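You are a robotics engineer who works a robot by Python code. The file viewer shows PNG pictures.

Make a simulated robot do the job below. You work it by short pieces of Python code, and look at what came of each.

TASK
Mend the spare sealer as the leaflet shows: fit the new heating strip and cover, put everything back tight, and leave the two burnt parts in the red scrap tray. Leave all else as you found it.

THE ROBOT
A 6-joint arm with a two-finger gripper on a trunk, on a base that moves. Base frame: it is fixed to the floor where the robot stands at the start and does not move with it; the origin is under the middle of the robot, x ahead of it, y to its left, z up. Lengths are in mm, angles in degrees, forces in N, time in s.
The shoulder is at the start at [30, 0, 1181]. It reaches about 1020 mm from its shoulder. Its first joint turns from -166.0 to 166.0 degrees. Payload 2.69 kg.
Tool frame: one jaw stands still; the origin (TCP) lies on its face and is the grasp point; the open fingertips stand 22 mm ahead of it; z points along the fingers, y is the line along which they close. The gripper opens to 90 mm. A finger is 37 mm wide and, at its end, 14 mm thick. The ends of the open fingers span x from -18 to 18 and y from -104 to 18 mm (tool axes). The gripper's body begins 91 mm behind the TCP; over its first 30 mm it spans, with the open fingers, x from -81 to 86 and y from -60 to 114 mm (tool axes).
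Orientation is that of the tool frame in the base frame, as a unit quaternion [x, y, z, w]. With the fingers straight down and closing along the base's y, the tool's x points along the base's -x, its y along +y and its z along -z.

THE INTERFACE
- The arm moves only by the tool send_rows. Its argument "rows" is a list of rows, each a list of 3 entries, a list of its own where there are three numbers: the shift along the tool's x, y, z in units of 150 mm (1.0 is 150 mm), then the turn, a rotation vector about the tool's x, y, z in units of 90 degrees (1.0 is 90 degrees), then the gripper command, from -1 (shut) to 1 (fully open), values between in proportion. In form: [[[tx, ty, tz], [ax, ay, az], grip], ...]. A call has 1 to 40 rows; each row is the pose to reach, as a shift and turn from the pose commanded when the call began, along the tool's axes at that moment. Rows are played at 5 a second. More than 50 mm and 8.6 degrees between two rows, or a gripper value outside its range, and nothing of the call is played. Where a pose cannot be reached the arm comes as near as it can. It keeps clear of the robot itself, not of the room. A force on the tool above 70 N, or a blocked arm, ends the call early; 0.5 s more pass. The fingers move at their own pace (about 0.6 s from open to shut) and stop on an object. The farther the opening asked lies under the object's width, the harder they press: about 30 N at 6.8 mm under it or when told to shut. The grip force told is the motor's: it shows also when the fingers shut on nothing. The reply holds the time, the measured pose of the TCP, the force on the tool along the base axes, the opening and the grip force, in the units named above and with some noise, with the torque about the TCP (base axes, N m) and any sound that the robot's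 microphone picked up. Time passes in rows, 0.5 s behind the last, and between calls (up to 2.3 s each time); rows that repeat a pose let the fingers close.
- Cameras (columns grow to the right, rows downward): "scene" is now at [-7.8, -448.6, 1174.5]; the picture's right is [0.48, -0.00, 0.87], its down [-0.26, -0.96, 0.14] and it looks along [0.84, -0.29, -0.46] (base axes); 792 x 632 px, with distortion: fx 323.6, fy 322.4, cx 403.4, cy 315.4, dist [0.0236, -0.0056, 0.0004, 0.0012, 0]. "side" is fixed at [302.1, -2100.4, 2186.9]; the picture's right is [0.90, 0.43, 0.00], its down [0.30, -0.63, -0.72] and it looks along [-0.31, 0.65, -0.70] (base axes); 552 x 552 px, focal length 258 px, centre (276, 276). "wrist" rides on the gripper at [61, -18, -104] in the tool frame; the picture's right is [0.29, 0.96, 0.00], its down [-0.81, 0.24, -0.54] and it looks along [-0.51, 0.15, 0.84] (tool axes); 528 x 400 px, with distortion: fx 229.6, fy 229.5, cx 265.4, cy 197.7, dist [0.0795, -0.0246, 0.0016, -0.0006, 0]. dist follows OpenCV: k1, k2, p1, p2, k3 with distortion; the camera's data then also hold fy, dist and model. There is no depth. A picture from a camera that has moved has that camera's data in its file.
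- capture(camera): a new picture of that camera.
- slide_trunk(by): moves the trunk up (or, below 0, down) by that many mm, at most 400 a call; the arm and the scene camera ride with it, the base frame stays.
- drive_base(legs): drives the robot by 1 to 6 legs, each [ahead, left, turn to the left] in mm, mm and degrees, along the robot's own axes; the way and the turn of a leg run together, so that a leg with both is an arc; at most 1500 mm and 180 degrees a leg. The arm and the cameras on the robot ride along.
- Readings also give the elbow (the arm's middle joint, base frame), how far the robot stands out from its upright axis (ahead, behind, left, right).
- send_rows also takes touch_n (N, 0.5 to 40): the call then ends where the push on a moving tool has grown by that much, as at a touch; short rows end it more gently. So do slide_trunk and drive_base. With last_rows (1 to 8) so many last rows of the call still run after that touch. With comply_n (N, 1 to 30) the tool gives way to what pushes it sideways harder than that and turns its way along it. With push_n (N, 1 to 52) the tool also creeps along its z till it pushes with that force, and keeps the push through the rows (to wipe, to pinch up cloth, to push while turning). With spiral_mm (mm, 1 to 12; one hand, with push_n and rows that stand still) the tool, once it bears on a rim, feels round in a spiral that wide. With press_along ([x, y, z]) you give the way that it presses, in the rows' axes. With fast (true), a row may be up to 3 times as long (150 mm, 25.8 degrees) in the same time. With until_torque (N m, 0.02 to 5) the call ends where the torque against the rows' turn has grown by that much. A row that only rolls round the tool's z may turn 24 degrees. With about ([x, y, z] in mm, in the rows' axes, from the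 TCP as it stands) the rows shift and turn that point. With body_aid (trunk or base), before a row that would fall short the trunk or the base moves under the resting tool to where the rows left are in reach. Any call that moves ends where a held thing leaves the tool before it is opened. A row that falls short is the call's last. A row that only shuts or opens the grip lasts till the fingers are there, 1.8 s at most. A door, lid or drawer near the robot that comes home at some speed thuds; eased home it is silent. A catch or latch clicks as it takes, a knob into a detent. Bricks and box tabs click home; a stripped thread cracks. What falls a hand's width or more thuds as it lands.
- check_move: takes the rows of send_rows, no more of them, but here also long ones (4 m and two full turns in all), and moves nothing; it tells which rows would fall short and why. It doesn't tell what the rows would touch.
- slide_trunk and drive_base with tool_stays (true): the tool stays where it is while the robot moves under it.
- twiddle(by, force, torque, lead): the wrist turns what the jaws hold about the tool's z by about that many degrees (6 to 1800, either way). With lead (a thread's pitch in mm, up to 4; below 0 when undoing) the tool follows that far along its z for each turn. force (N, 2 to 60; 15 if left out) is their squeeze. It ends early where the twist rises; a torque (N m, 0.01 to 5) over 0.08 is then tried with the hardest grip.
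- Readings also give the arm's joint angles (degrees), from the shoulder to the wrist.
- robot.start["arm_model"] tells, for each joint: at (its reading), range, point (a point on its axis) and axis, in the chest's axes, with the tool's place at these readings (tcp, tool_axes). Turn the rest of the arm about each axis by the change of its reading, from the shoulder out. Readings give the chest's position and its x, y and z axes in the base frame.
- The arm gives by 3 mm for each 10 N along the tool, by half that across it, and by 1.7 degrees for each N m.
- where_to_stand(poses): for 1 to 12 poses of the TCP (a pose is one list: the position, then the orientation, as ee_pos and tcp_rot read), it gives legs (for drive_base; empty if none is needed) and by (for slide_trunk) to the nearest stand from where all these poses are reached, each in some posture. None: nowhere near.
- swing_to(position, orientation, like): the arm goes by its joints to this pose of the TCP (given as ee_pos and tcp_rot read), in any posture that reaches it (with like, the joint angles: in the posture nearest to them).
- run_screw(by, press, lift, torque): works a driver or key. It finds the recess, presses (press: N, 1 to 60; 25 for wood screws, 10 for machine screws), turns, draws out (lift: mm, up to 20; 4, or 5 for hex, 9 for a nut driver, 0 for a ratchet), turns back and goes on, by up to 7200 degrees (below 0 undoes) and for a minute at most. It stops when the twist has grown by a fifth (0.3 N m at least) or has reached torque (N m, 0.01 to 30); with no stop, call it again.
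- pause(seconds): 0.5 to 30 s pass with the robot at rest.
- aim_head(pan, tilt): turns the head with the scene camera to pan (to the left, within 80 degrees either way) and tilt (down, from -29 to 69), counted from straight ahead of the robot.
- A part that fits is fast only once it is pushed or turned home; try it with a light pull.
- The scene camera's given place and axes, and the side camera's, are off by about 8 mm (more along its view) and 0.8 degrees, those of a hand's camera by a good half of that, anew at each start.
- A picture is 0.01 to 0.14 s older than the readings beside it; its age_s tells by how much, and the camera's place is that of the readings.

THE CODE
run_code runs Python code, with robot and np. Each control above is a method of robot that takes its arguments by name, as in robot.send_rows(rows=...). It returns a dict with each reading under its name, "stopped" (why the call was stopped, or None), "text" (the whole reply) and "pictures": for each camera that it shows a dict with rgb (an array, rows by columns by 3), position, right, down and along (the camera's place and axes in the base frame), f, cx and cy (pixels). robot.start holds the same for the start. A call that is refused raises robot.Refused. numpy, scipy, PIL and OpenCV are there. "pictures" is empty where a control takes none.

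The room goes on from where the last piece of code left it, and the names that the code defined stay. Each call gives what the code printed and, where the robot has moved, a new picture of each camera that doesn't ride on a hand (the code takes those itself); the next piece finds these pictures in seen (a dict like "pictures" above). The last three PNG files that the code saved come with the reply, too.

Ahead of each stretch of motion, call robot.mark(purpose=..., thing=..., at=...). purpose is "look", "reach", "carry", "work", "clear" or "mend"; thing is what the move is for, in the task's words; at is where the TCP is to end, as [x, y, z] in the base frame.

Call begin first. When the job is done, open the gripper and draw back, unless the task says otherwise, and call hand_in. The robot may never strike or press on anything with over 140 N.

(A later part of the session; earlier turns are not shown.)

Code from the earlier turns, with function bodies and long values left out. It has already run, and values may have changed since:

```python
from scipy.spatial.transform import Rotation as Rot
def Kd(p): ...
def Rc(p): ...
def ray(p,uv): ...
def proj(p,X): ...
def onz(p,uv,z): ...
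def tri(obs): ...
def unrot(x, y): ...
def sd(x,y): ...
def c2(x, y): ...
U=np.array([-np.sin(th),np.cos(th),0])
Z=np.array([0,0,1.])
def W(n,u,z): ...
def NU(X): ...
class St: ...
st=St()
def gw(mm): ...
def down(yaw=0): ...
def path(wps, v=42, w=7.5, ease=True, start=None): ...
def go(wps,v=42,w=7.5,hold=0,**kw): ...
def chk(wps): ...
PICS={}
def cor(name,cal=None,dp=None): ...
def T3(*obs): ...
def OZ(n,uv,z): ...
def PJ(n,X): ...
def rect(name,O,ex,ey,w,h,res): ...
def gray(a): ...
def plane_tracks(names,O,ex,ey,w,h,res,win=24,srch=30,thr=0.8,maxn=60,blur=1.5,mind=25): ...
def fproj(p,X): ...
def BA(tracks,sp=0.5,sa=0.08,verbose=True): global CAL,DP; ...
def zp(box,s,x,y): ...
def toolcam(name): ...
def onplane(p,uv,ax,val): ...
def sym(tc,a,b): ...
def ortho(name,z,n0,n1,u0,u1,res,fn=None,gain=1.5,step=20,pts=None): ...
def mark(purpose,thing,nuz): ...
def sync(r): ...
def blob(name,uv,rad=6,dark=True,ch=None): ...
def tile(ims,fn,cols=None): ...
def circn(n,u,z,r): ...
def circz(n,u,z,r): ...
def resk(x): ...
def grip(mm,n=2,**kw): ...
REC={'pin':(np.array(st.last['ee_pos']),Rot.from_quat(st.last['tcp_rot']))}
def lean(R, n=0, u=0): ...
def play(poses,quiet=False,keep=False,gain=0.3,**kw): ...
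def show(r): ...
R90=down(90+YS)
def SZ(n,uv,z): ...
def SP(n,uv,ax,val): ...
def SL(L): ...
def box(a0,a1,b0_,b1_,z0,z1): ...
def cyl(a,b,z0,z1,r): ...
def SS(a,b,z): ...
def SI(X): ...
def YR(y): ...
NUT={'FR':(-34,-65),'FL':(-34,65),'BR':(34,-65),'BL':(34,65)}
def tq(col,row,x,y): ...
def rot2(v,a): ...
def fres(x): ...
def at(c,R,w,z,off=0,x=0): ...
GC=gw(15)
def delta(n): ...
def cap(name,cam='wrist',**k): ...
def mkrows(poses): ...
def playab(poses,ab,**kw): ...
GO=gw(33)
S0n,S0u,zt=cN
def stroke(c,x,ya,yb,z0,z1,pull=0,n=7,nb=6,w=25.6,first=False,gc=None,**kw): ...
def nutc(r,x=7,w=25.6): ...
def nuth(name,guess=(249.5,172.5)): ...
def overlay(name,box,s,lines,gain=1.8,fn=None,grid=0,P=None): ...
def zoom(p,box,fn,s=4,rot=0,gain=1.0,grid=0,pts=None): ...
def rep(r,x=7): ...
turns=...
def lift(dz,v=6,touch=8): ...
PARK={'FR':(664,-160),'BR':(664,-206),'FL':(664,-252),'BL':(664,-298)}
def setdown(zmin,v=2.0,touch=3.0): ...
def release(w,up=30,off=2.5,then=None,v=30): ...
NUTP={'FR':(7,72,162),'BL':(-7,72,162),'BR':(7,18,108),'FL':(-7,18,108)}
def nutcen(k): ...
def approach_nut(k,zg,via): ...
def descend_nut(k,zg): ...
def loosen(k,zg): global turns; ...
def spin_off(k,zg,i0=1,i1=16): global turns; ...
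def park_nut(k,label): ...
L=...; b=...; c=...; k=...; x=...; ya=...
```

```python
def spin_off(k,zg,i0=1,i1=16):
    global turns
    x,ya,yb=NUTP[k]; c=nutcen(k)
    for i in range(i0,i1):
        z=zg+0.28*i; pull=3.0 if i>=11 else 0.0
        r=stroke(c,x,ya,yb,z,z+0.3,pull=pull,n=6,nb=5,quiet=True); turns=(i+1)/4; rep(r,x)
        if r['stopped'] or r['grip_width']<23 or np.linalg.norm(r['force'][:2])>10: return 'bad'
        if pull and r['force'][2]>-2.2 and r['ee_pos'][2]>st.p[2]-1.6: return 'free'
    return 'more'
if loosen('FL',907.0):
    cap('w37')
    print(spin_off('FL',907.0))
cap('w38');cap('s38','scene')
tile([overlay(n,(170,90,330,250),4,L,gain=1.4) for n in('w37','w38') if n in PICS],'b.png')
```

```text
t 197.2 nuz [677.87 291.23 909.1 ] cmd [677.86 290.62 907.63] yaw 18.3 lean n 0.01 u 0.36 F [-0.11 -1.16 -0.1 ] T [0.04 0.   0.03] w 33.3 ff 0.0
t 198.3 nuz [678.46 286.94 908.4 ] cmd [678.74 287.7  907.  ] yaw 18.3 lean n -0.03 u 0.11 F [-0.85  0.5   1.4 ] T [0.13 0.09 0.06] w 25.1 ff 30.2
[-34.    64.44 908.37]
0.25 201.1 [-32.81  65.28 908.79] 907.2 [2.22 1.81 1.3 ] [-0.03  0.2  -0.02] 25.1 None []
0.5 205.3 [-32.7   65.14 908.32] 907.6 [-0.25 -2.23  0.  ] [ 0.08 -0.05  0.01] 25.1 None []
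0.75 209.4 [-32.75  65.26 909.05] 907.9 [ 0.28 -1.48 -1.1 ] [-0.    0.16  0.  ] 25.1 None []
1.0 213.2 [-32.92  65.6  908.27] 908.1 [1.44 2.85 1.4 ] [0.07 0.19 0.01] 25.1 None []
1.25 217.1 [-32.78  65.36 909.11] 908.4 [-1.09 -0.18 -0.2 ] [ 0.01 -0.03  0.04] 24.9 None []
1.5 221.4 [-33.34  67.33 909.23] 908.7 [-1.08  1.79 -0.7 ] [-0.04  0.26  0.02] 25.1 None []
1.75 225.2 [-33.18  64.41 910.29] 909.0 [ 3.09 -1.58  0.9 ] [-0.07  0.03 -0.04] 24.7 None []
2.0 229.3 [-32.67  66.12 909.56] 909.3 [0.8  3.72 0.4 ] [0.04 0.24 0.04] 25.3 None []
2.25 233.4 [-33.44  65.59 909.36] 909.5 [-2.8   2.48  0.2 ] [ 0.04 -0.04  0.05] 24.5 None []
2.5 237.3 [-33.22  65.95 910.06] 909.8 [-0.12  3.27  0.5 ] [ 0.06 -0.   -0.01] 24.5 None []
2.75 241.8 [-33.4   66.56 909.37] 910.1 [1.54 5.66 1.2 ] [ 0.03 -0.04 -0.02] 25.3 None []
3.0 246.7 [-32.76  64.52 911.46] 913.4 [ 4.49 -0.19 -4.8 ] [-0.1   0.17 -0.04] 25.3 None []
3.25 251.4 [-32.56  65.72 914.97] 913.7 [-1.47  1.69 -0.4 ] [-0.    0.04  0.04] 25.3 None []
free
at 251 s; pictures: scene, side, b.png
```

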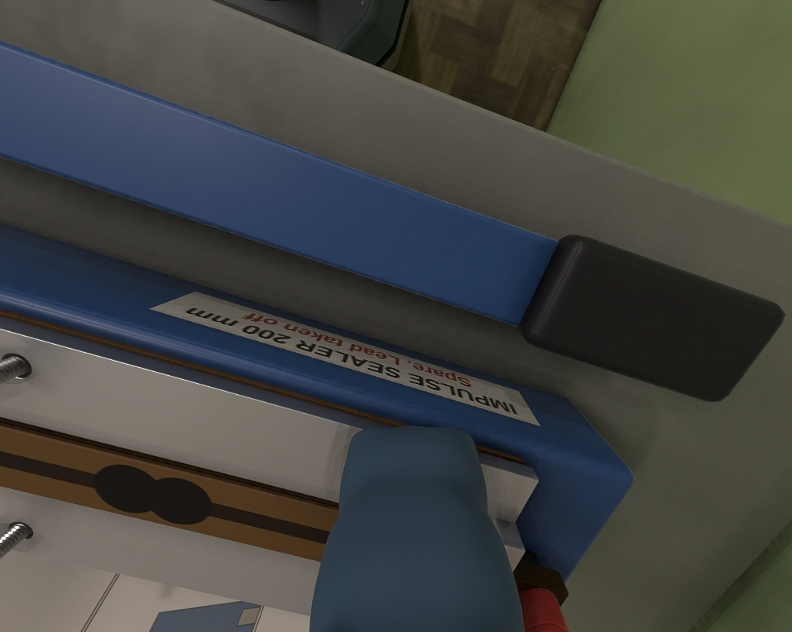

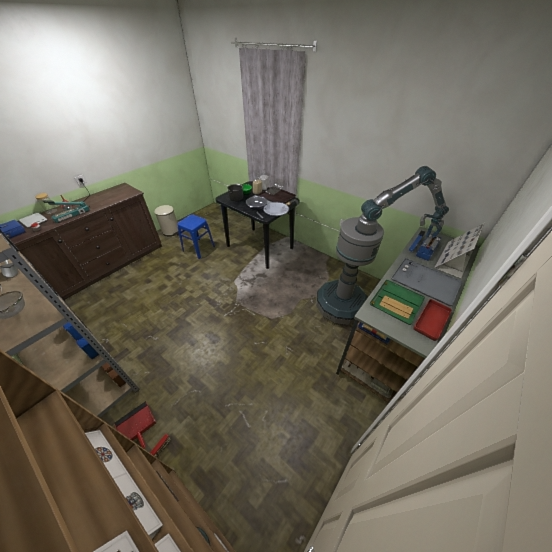

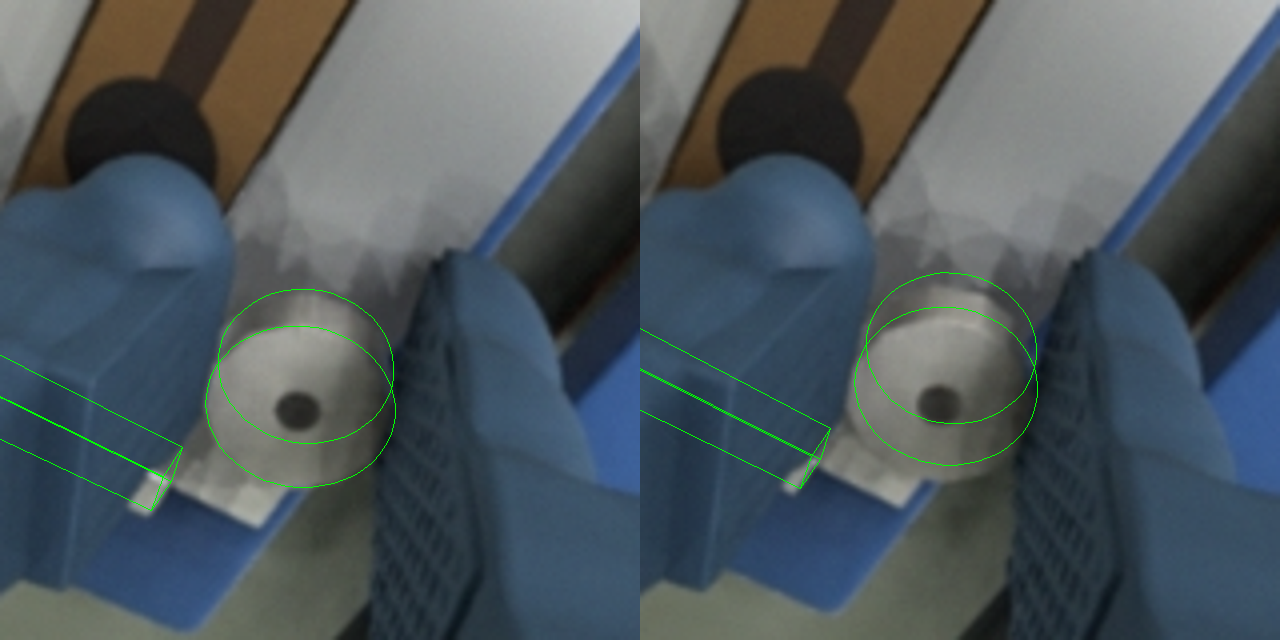

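```python
if park_nut('FL','white nut, front left'):
    mark('clear','white nut, front left',NU(st.p+Z*40))
    r=release(33,up=35)
    cap('w39');cap('s39','scene')
    k='BL'; x,ya,yb=NUTP[k]; c=nutcen(k)
    mark('reach','white nut, back left',NU(at(c,YR(ya),25.6,908,0,x)))
    r=go(approach_nut(k,908,[(W(660,-150,955),YR(86)),(W(705,90,972),YR(78))]))
    cap('w40');cap('s40','scene')
    L=cyl(34,65,zt-12,zt,13.4)+box(-25.5,25.5,91,98,zt-16,zt-6.5)
    b=blob('w40',PJ('w40',NU(SS(34,65,zt)))[0],7); e=SZ('w40',b,zt); print(e)
    if np.linalg.norm(e[:2]-[34,65])<2 and loosen('BL',907.6):
        cap('w41')
        print(spin_off('BL',907.6))
    cap('w42');cap('s42','scene')
    tile([overlay('w39',(170,90,330,250),4,[],gain=1.3),overlay('w40',(170,90,330,250),4,L,gain=1.3),overlay('w42',(170,90,330,250),4,L,gain=1.3)],'b.png')
```

```text
t 252.6 nuz [680.21 266.43 928.6 ] cmd [679.47 267.08 927.66] yaw 108.4 lean n -0.05 u -0.10 F [-1.02 -0.05  0.4 ] T [-0.01  0.05  0.01] w 25.3 ff 30.3
t 256.9 nuz [ 651.75 -259.67  854.3 ] cmd [ 651.4  -259.26  853.74] yaw 90.4 lean n 0.02 u -0.16 F [ 0.43  0.73 -0.3 ] T [-0.04  0.03  0.01] w 25.3 ff 29.8
t 258.6 nuz [ 651.97 -258.9   849.1 ] cmd [ 651.4  -259.26  849.1 ] yaw 90.6 lean n 0.09 u -0.07 F [ 0.92 -0.38  1.4 ] T [ 0.02 -0.   -0.01] w 25.3 ff 30.1
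   >> stopped in row 6: the force on the tool changed by as much as was asked; the commanded pose now lies on the row's line, as far along as the tool got
t 260.5 nuz [ 648.66 -257.68  886.1 ] cmd [ 648.83 -258.8   884.7 ] yaw 90.6 lean n 0.00 u 0.00 F [-0.17  0.27  0.3 ] T [0.04 0.04 0.  ] w 33.1 ff 0.0
t 264.6 nuz [740.78 273.83 949.1 ] cmd [740.06 275.66 948.33] yaw 72.6 lean n -0.17 u -0.16 F [0.1  0.02 0.6 ] T [0.02 0.04 0.  ] w 33.1 ff 0.1
[ 34.22  64.66 899.1 ]
t 266.6 nuz [741.19 277.44 908.2 ] cmd [740.65 276.6  907.78] yaw 72.6 lean n -0.17 u -0.16 F [-0.32  0.02  2.3 ] T [-0.03 -0.01  0.02] w 33.1 ff 0.0
t 267.6 nuz [744.21 274.92 909.8 ] cmd [743.09 275.39 907.6 ] yaw 72.1 lean n -0.32 u 0.17 F [-1.02  0.77  5.3 ] T [0.05 0.14 0.03] w 25.1 ff 29.7
[ 35.43  64.67 909.73]
0.25 270.4 [ 34.37  64.99 907.17] 907.8 [-3.23  0.1   2.8 ] [0.03 0.18 0.  ] 25.1 None []
0.5 274.6 [ 34.72  64.87 907.18] 908.2 [1.62 1.34 1.1 ] [ 0.03  0.06 -0.01] 25.1 None []
0.75 279.1 [ 34.19  65.05 907.01] 908.5 [1.03 2.43 2.1 ] [-0.14  0.15 -0.07] 25.1 None []
1.0 283.1 [ 34.33  66.11 907.15] 908.7 [-1.18  1.76  0.7 ] [ 0.06  0.09 -0.01] 25.1 None []
1.25 287.2 [ 33.9   66.22 907.04] 909.0 [ 2.44  1.76 -2.1 ] [-0.22  0.05  0.01] 25.1 None []
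1.5 291.5 [ 33.52  64.89 907.61] 909.3 [-0.95  3.68  0.1 ] [-0.    0.12 -0.01] 25.1 None []
1.75 295.6 [ 33.72  65.87 909.57] 909.6 [-3.05  2.21  1.9 ] [0.08 0.12 0.02] 25.1 None []
2.0 299.5 [ 34.31  65.8  909.74] 909.9 [-0.77 -0.2   1.5 ] [0.06 0.13 0.06] 25.1 None []
2.25 303.4 [ 34.22  65.78 909.34] 910.1 [-2.07  1.64  0.6 ] [ 0.02  0.07 -0.01] 25.1 None []
2.5 307.5 [ 34.19  66.28 909.81] 910.4 [-3.7   1.53 -0.5 ] [-0.24  0.24 -0.01] 25.1 None []
2.75 311.5 [ 34.15  66.28 909.58] 910.7 [-2.69  2.82 -0.2 ] [-0.02  0.16  0.03] 25.1 None []
3.0 315.6 [ 35.21  65.52 909.87] 914.0 [-1.13  1.57 -6.7 ] [-0.03  0.07  0.  ] 25.1 None []
3.25 320.1 [ 34.05  64.5  913.97] 914.3 [-0.58  0.26 -1.1 ] [0.01 0.   0.  ] 25.1 None []
free
at 320 s; pictures: scene, side, b.png
```

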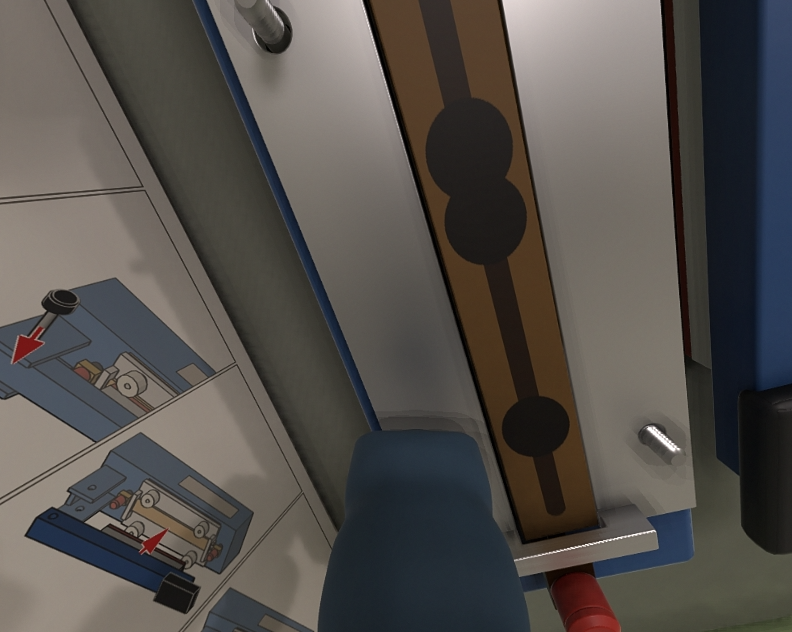

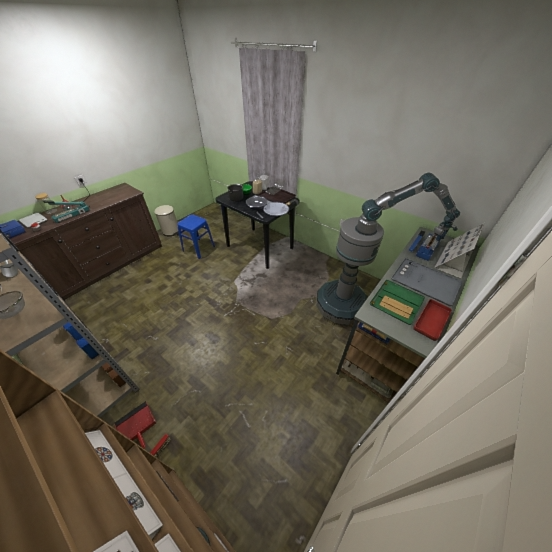

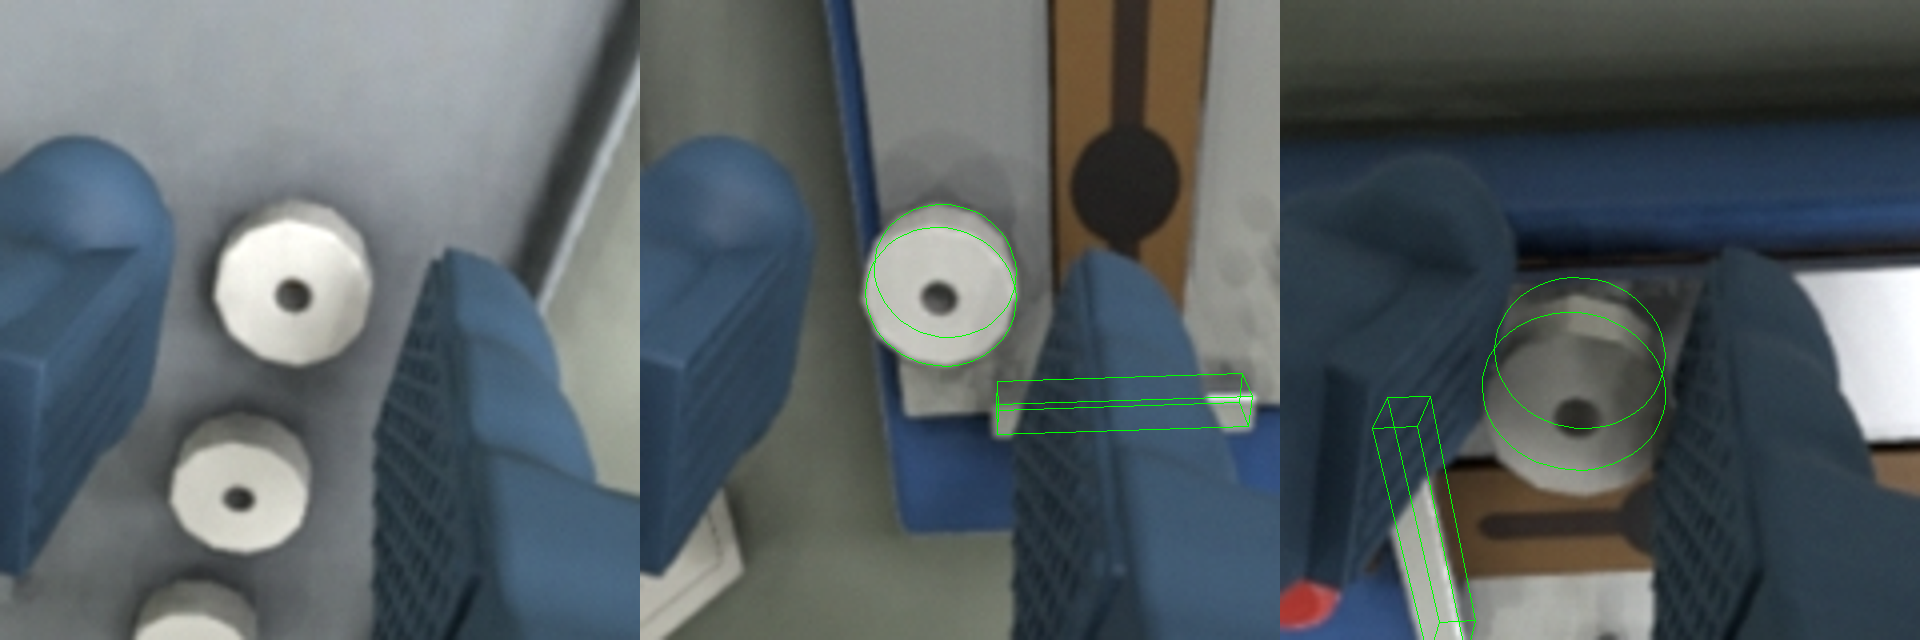

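```python
if park_nut('BL','white nut, back left'):
    mark('clear','white nut, back left',NU(st.p+Z*40))
    r=release(33,up=35)
    cap('w43');cap('s43','scene')
    def RT(th,yaw=90):  # hand at this yaw, tipped by th so that the moving finger's side goes down
        return YR(yaw)*Rot.from_rotvec([-np.radians(th),0,0])
    print(NU(RT(10).apply([0,0,1])),NU(RT(10).apply([0,-1,0])))
    def tip(P,R,t=(0,0,22)): return np.array(P,float)-R.apply(t)   # TCP for the fixed tip's inner edge at P
    mark('reach','clamp frame',NU(tip(SS(-46,0,878.5),RT(10))))
    r=go([(W(655,-200,955),R90,gw(50)),(W(672,60,975),RT(4),1.0),(tip(SS(-48,0,925),RT(6)),RT(6),1.0)])
    cap('w44');cap('s44','scene')
    zoom(PICS['w44'],(0,0,400,400),'a.png',s=3,gain=1.3,grid=20)
```

```text
t 321.1 nuz [759.95 263.88 928.2 ] cmd [760.2  263.86 928.26] yaw 162.1 lean n 0.11 u -0.12 F [0.1  0.02 0.1 ] T [0.01 0.03 0.02] w 25.1 ff 30.4
t 325.7 nuz [ 649.74 -305.72  851.1 ] cmd [ 650.79 -305.27  852.78] yaw 90.2 lean n 0.00 u 0.00 F [-0.37  1.04 -0.2 ] T [ 0.06 -0.02 -0.02] w 25.1 ff 29.8
t 327.2 nuz [ 650.3  -305.06  846.3 ] cmd [ 650.79 -305.27  846.3 ] yaw 90.2 lean n 0.07 u 0.09 F [ 0.42 -0.82  1.1 ] T [ 0.   -0.01  0.  ] w 25.1 ff 29.7
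   >> stopped in row 5: the force on the tool changed by as much as was asked; the commanded pose now lies on the row's line, as far along as the tool got
t 329.3 nuz [ 645.75 -303.03  881.7 ] cmd [ 647.53 -304.61  881.42] yaw 90.3 lean n -0.11 u 0.23 F [-0.53 -0.76 -0.8 ] T [-0.05 -0.02  0.02] w 33.0 ff 0.0
[-0.17 -0.   -0.98] [ 0.98  0.01 -0.17]
t 333.2 nuz [675.66 211.37 946.9 ] cmd [677.17 212.15 946.89] yaw 90.2 lean n -5.89 u 0.06 F [ 0.22 -0.05  0.1 ] T [-0.02  0.   -0.01] w 89.6 ff 0.2
at 333 s; pictures: scene, side, a.png
```

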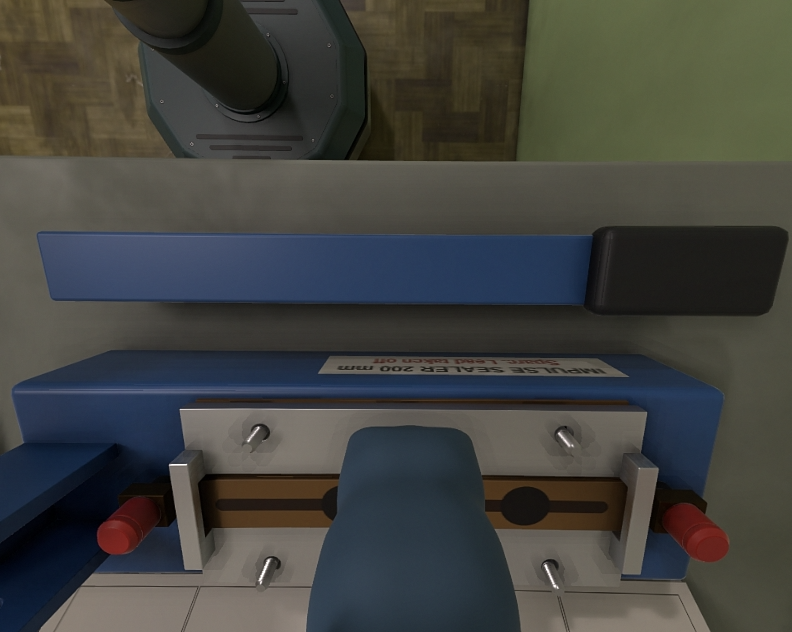

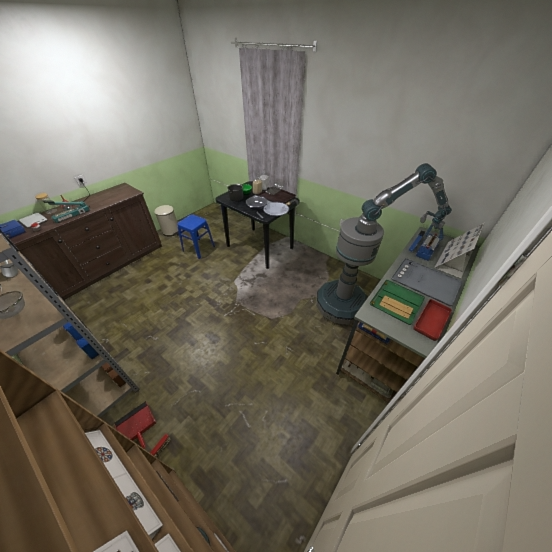

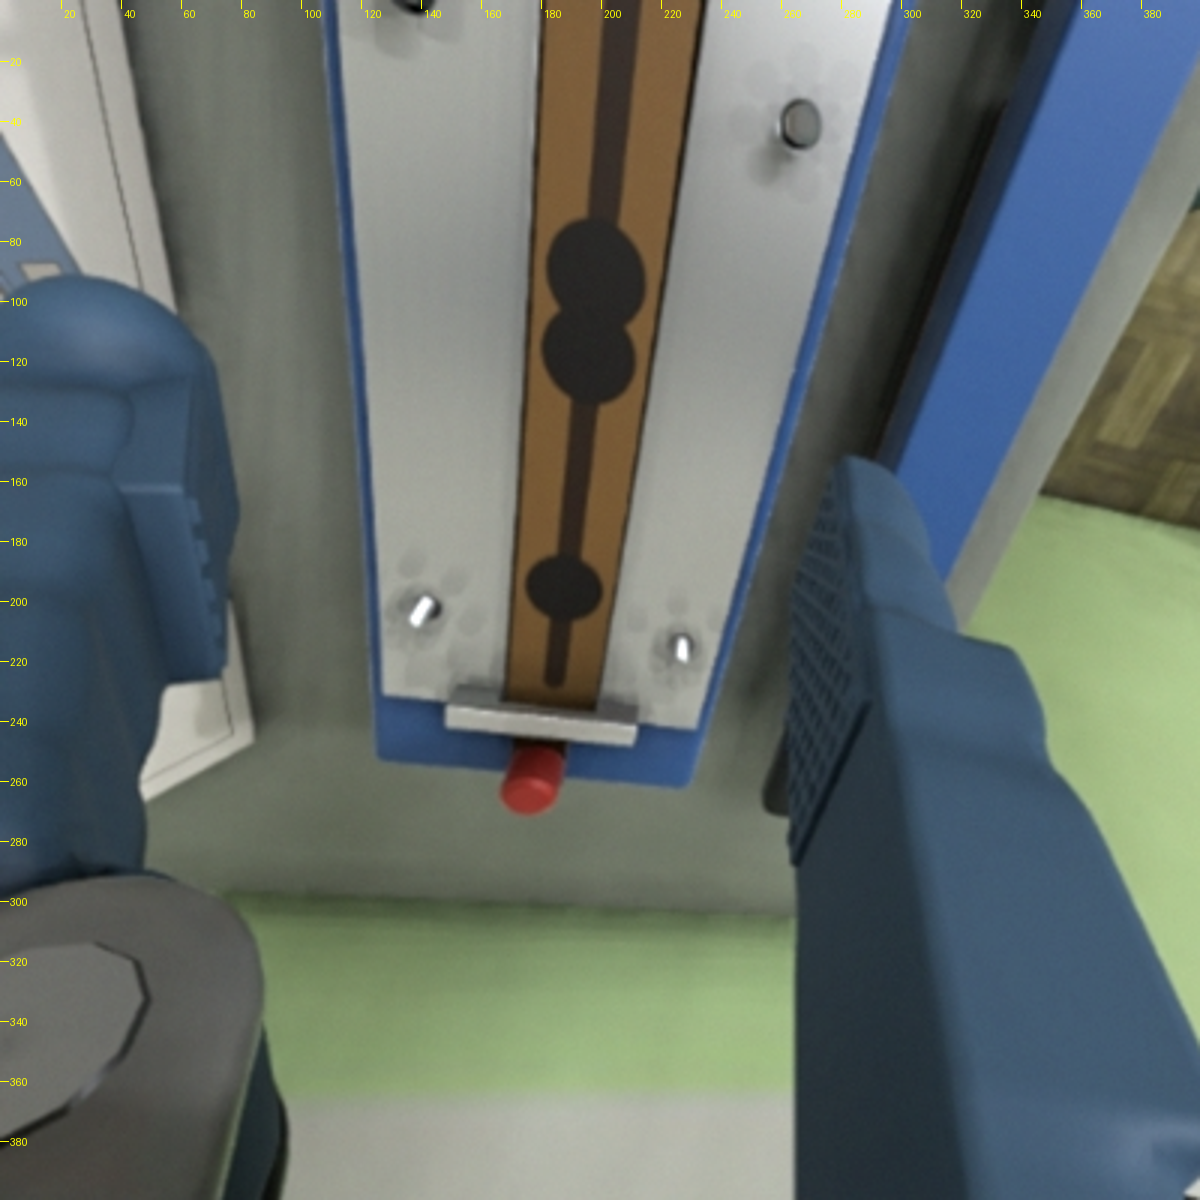

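```python
zf=zt-16
L=box(-25.5,25.5,91,98,zf,zf+9.6)+box(-25.5,25.5,-98,-91,zf,zf+9.6)+box(-45,45,-98,98,zf-5,zf)
for a in(-34,34):
    for b in(-65,65): L+=[SL(circz(a,b,zf,3.75)),SL(circz(a,b,zf+11,3))]
tile([overlay('s44',(160,390,320,600),5,L,gain=1.6,grid=10),overlay('s44',(510,390,670,600),5,L,gain=1.6,grid=10)],'a.png')
print('frame front edge top/bottom, cover edge')
for uv in [(330,451.2),(330,439.3),(330,437.8),(330,433)]: print(SP('s18',uv,0,-45),SP('s18',uv,0,-46))
tile([overlay('s42',(220,0,320,70),8,[],gain=1.6),overlay('s42',(610,400,710,480),8,[],gain=1.6),overlay('s38',(0,335,100,405),8,[],gain=1.6),overlay('s34',(420,260,520,330),8,[],gain=1.6)],'b.png',cols=2)
print([SZ('w44',uv,zf) for uv in [(112.3,0),(126.5,230),(297,0),(231.5,242)]])
```

```text
frame front edge top/bottom, cover edge
[-45.   -90.02 882.69] [-46.   -89.7  883.86]
[-45.   -91.32 876.96] [-46.   -90.98 878.21]
[-45.   -91.49 876.2 ] [-46.   -91.15 877.45]
[-45.   -92.07 873.67] [-46.   -91.72 874.97]
[array([ 44.23, -58.59, 883.1 ]), array([ 44.19,  98.49, 883.1 ]), array([-45.63, -86.26, 883.1 ]), array([-46.33,  97.92, 883.1 ])]
at 333 s; pictures: a.png, b.png
```

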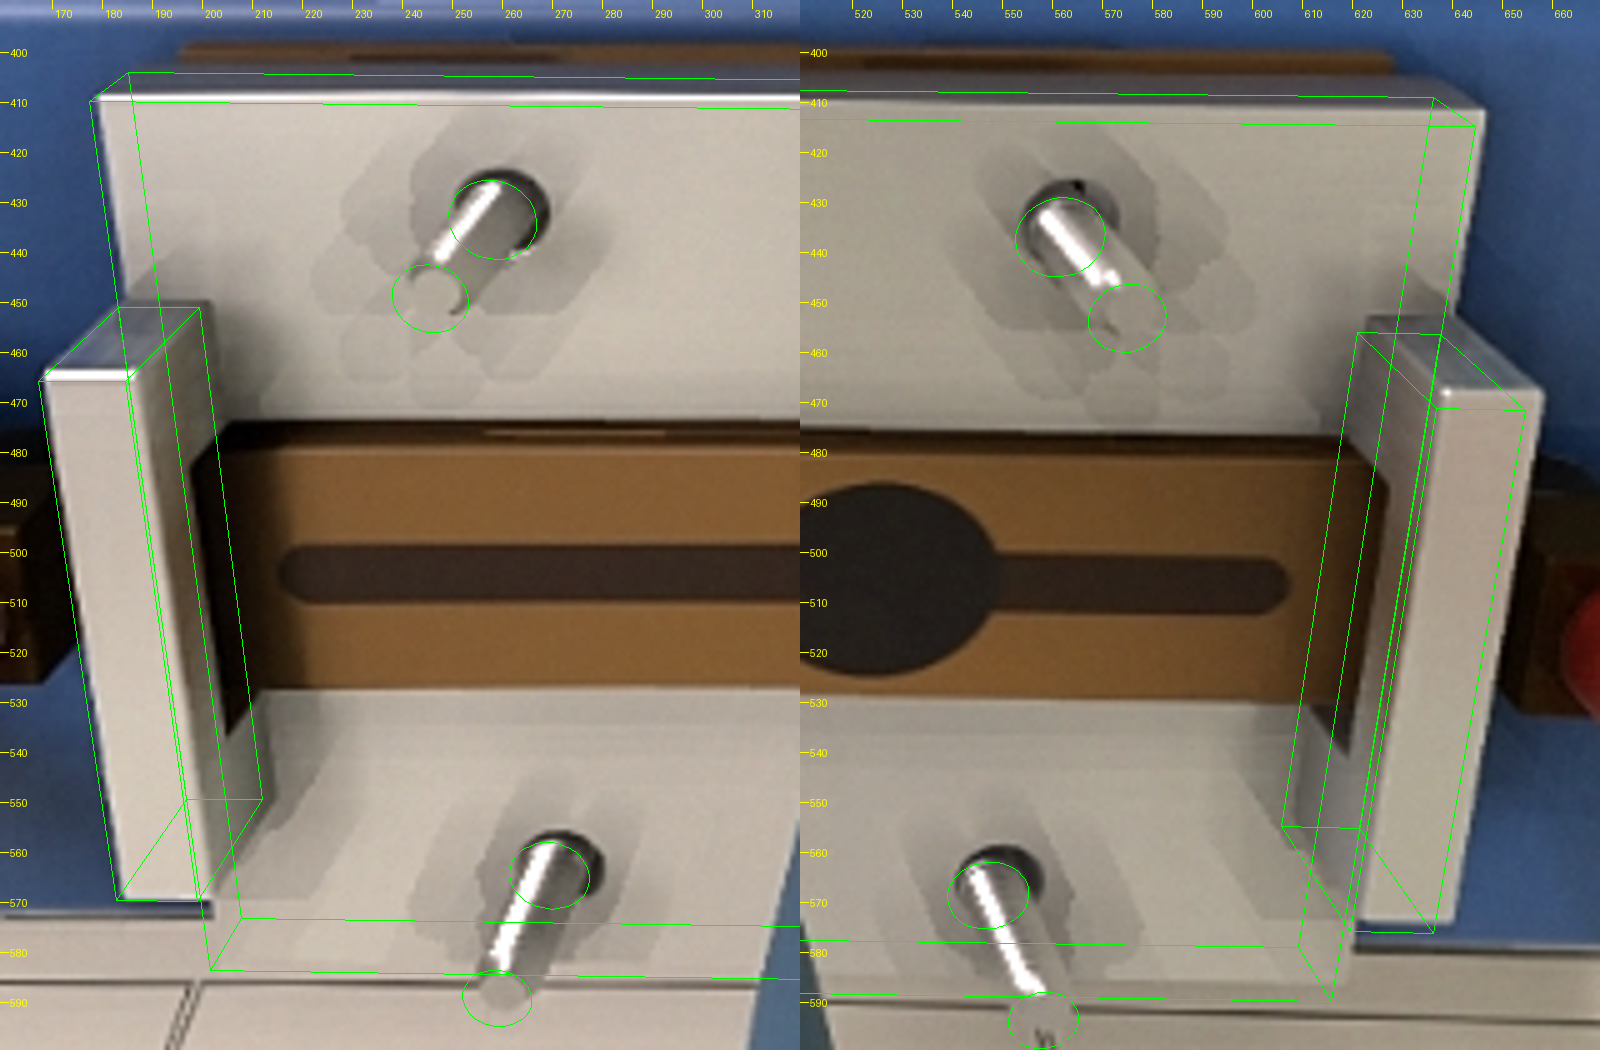

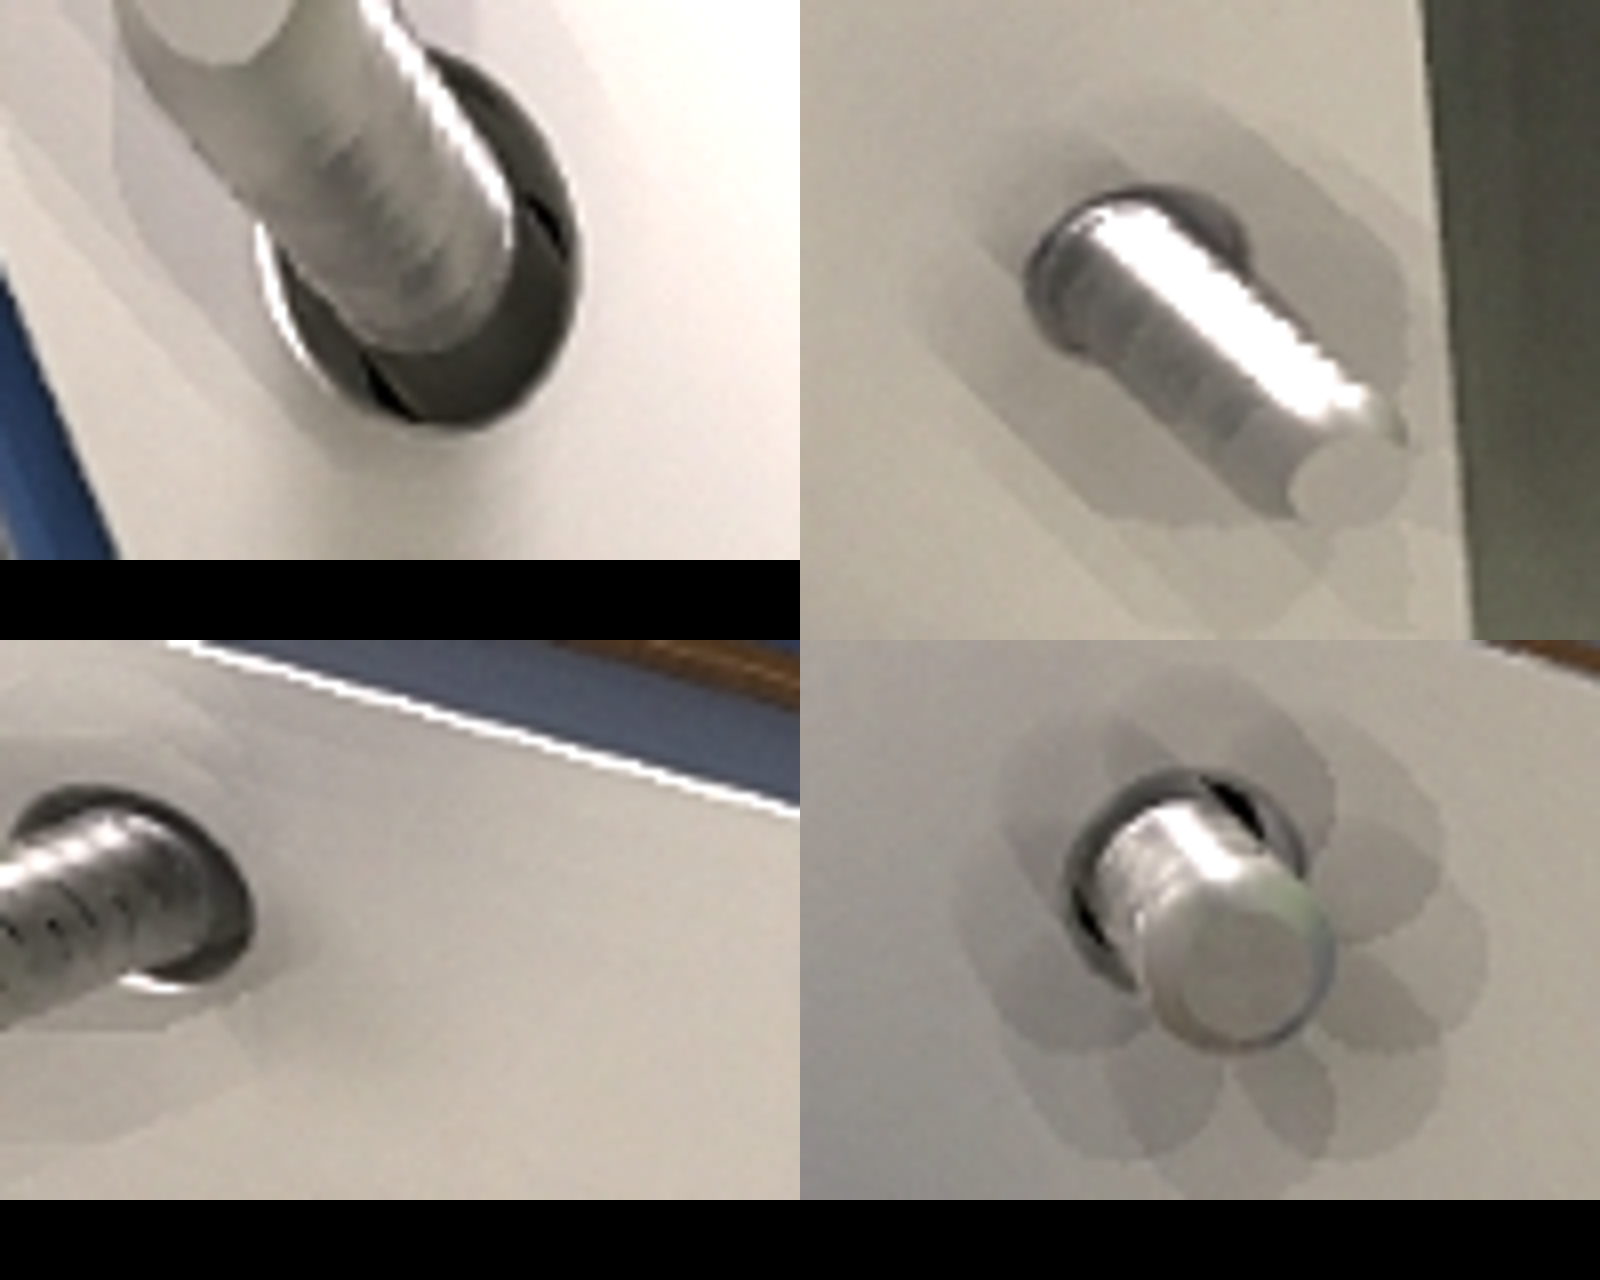

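```python
R6=RT(6)
r=go([(tip(SS(-49.5,0,884),R6),R6),(tip(SS(-49.5,0,878),R6),R6)],v=12,touch_n=6)
def tipnow(t=(0,0,22)): return SI(np.array(st.last['ee_pos'])+Rot.from_quat(st.last['tcp_rot']).apply(t))
print(tipnow(),tipnow((0,-92.1,6.1)))
if not r['stopped']:
    r=go([(tip(SS(-42,0,878),R6),R6)],v=1.0,touch_n=3)
    print(tipnow(),tipnow((0,-92.1,6.1)))
cap('w45');cap('s45','scene')
overlay('w45',(0,40,340,330),4,L,gain=1.3,grid=20,fn='a.png')
```

```text
t 335.5 nuz [676.65 212.35 901.4 ] cmd [676.42 212.43 900.34] yaw 90.2 lean n -5.78 u -0.17 F [-0.19 -0.05  0.9 ] T [ 0.   -0.01  0.05] w 89.6 ff 0.1
[-49.09  -0.17 879.51] [ 44.14  -0.47 886.05]
t 337.5 nuz [681.79 213.25 901.5 ] cmd [681.7  212.49 900.01] yaw 90.2 lean n -5.96 u -0.03 F [-1.43 -0.06  1.4 ] T [-0.01  0.01  0.01] w 89.6 ff 0.0
   >> stopped in row 7: the force on the tool changed by as much as was asked; the commanded pose now lies on the row's line, as far along as the tool got
[-44.02   0.75 879.62] [ 49.23   0.43 885.86]
at 338 s; pictures: scene, side, a.png
```

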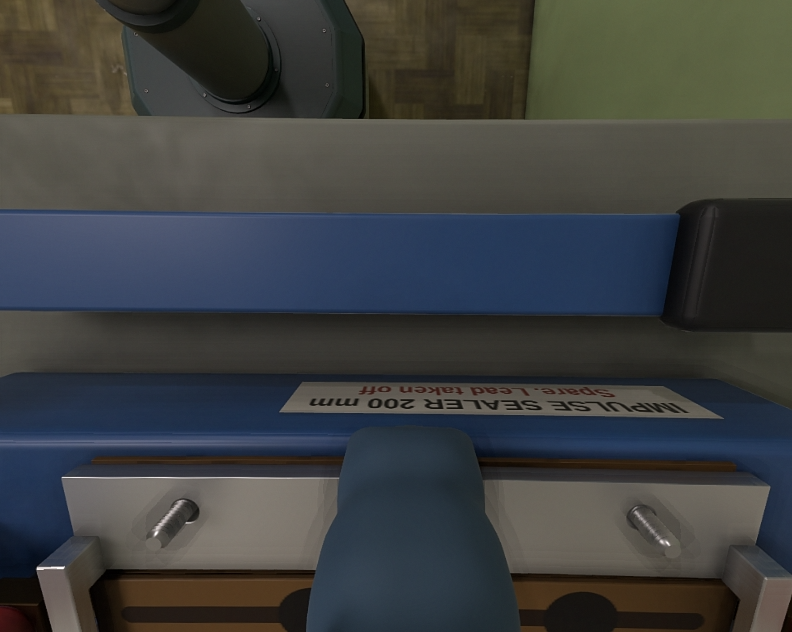

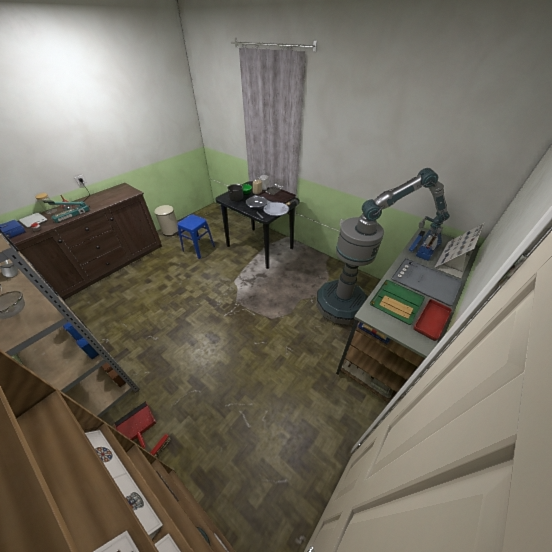

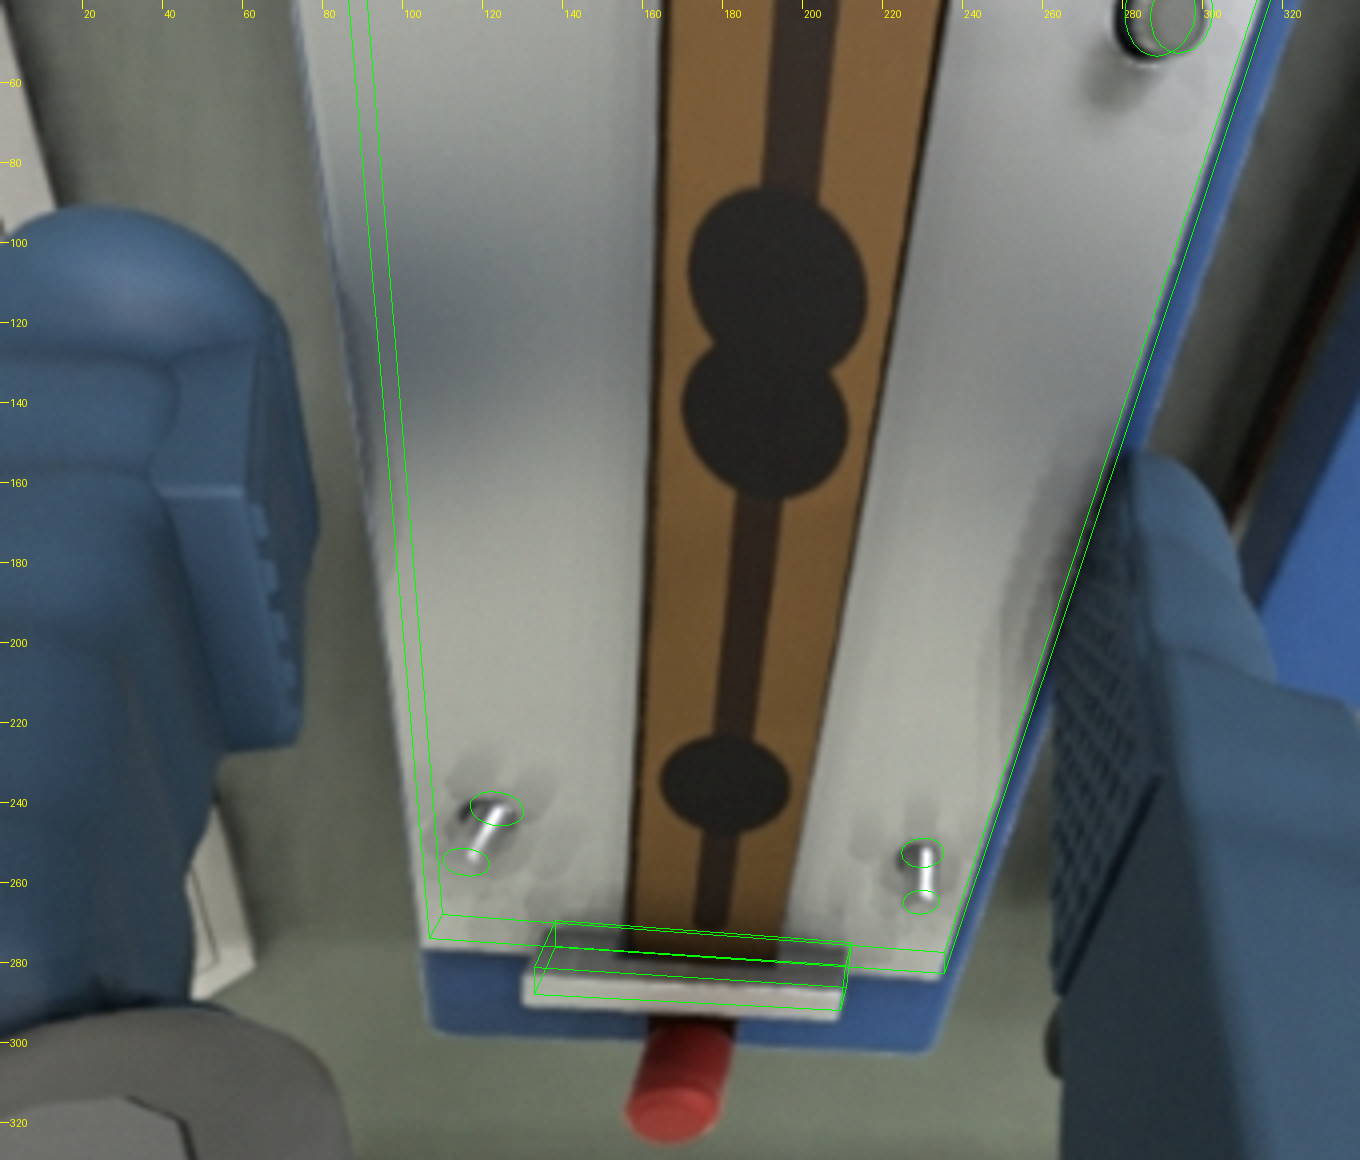

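```python
P0=st.p+st.R.apply([0,0,22]); s0=SI(P0); print(s0)
ps=[]
for f in np.linspace(0,1,5)[1:]:
    R=RT(6+4.3*f); ps.append((tip(SS(s0[0]-1.3*f,s0[1],s0[2]-0.6*f),R),R,1.0))
r=play(ps,keep=True,touch_n=6)
print(tipnow(),tipnow((0,-92.1,6.1)))
cap('w46');cap('s46','scene')
if not r['stopped']:
    r=grip(75,3)
    print(tipnow(),tipnow((0,-92.1,6.1)))
cap('w47');cap('s47','scene')
tile([overlay(n,(0,60,320,260),3,[],gain=1.3,grid=20) for n in('w46','w47')],'a.png')
```

```text
[-44.11  -0.01 878.13]
t 338.8 nuz [681.18 212.79 901.3 ] cmd [682.04 212.49 899.18] yaw 90.3 lean n -10.10 u -0.33 F [-0.85 -0.32  1.  ] T [ 0.   -0.02  0.  ] w 89.6 ff 0.1
[-46.2    0.19 879.64] [ 47.26   0.24 879.13]
t 340.0 nuz [682.52 212.82 905.5 ] cmd [682.04 212.49 899.18] yaw 90.4 lean n -8.17 u -0.08 F [-5.22 -2.99 13.6 ] T [ 0.02 -1.17  0.  ] w 77.9 ff 11.7
   >> mean force: [-3.6, -1.27, 10.6]
[-44.13   0.3  883.72] [ 49.29   0.36 886.38]
at 340 s; pictures: scene, side, a.png
```

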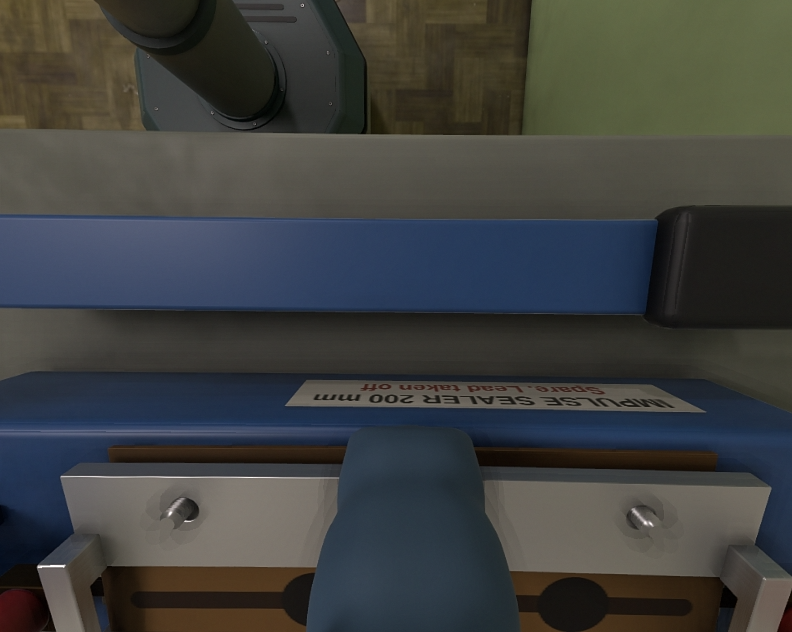

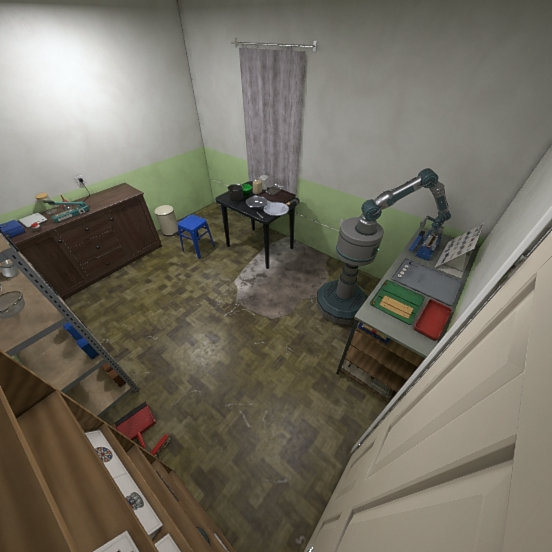

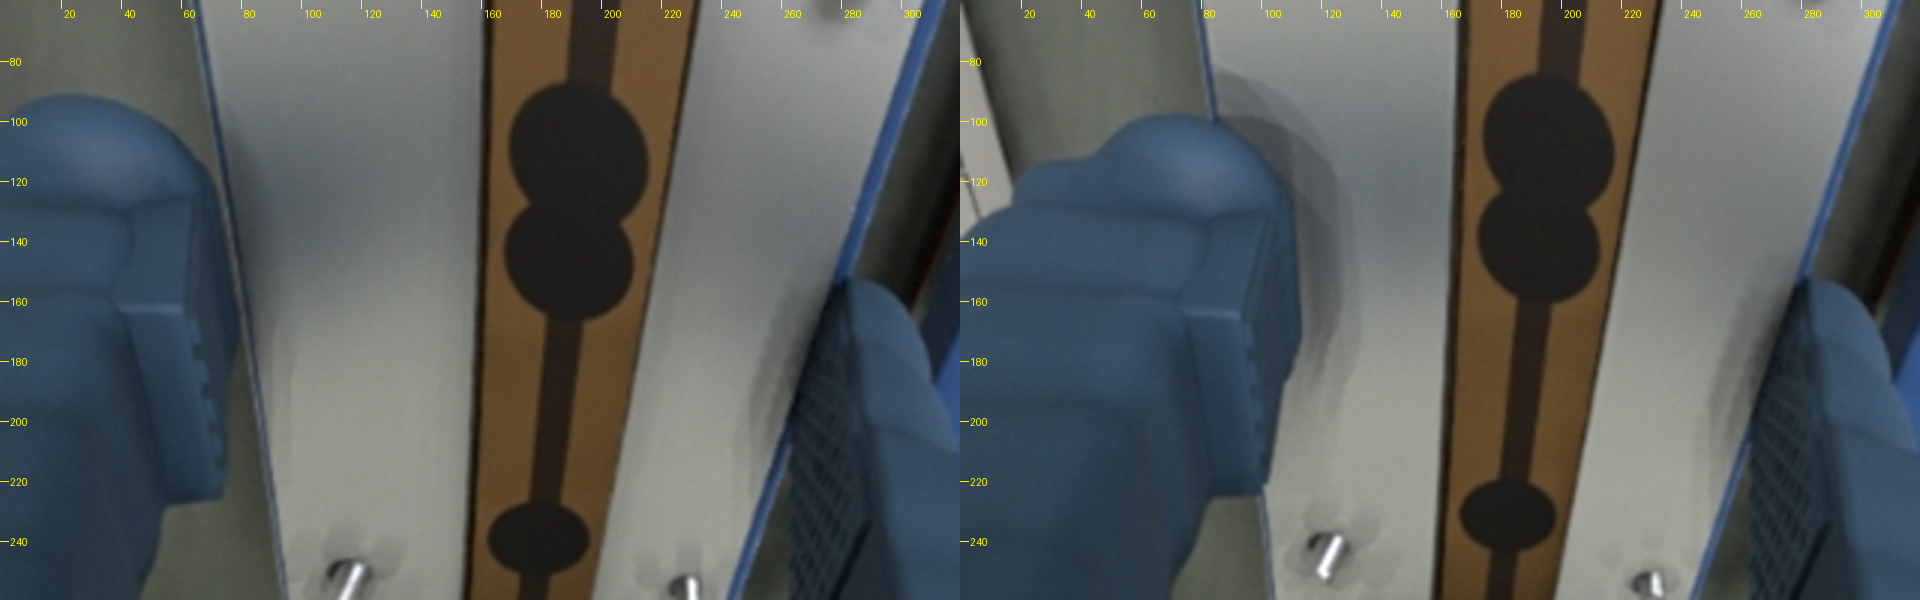

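```python
mark('mend','clamp frame',NU(st.p))
r=play([(st.p,st.R,gw(w)) for w in (82,86,90)],keep=True)
print(tipnow(),tipnow((0,-97,-2)))
cap('w48');cap('s48','scene')
ps=[]
P0=st.p+st.R.apply([0,0,22]); s0=SI(P0); print(s0)
for f in np.linspace(0,1,5)[1:]:
    R=RT(10.3+2.5*f); ps.append((tip(SS(s0[0]-0.3*f,s0[1],s0[2]-1.0*f),R),R,1.0))
r=play(ps,keep=True,touch_n=6)
print(tipnow(),tipnow((0,-97,-2)))
cap('w49');cap('s49','scene')
tile([overlay(n,(0,60,320,260),3,[],gain=1.3,grid=20) for n in('w48','w49')],'a.png')
```

```text
t 341.5 nuz [682.32 212.77 905.9 ] cmd [682.04 212.49 899.18] yaw 90.3 lean n -7.48 u -0.31 F [-0.22  0.05  0.4 ] T [0.02 0.   0.01] w 81.9 ff 0.0
   >> mean force: [0.06, -0.05, 0.13]
   >> out of reach, approached as far as the arm can: row 1 (row 1: the arm can't take that pose from this posture; short by 0.0 mm and 3.0 degrees)
[-44.06   0.16 884.09] [ 55.24   0.18 895.25]
[-45.41  -0.01 877.53]
t 343.0 nuz [681.81 212.74 900.2 ] cmd [682.04 212.49 899.18] yaw 90.5 lean n -9.23 u -0.14 F [ 0.58 -0.26  0.4 ] T [ 0.03 -0.02  0.02] w 89.8 ff 0.1
   >> stopped in row 4: the force on the tool changed by as much as was asked; the commanded pose now lies on the row's line, as far along as the tool got
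[-45.24   0.21 878.48] [ 54.36   0.41 886.62]
at 343 s; pictures: scene, side, a.png
```

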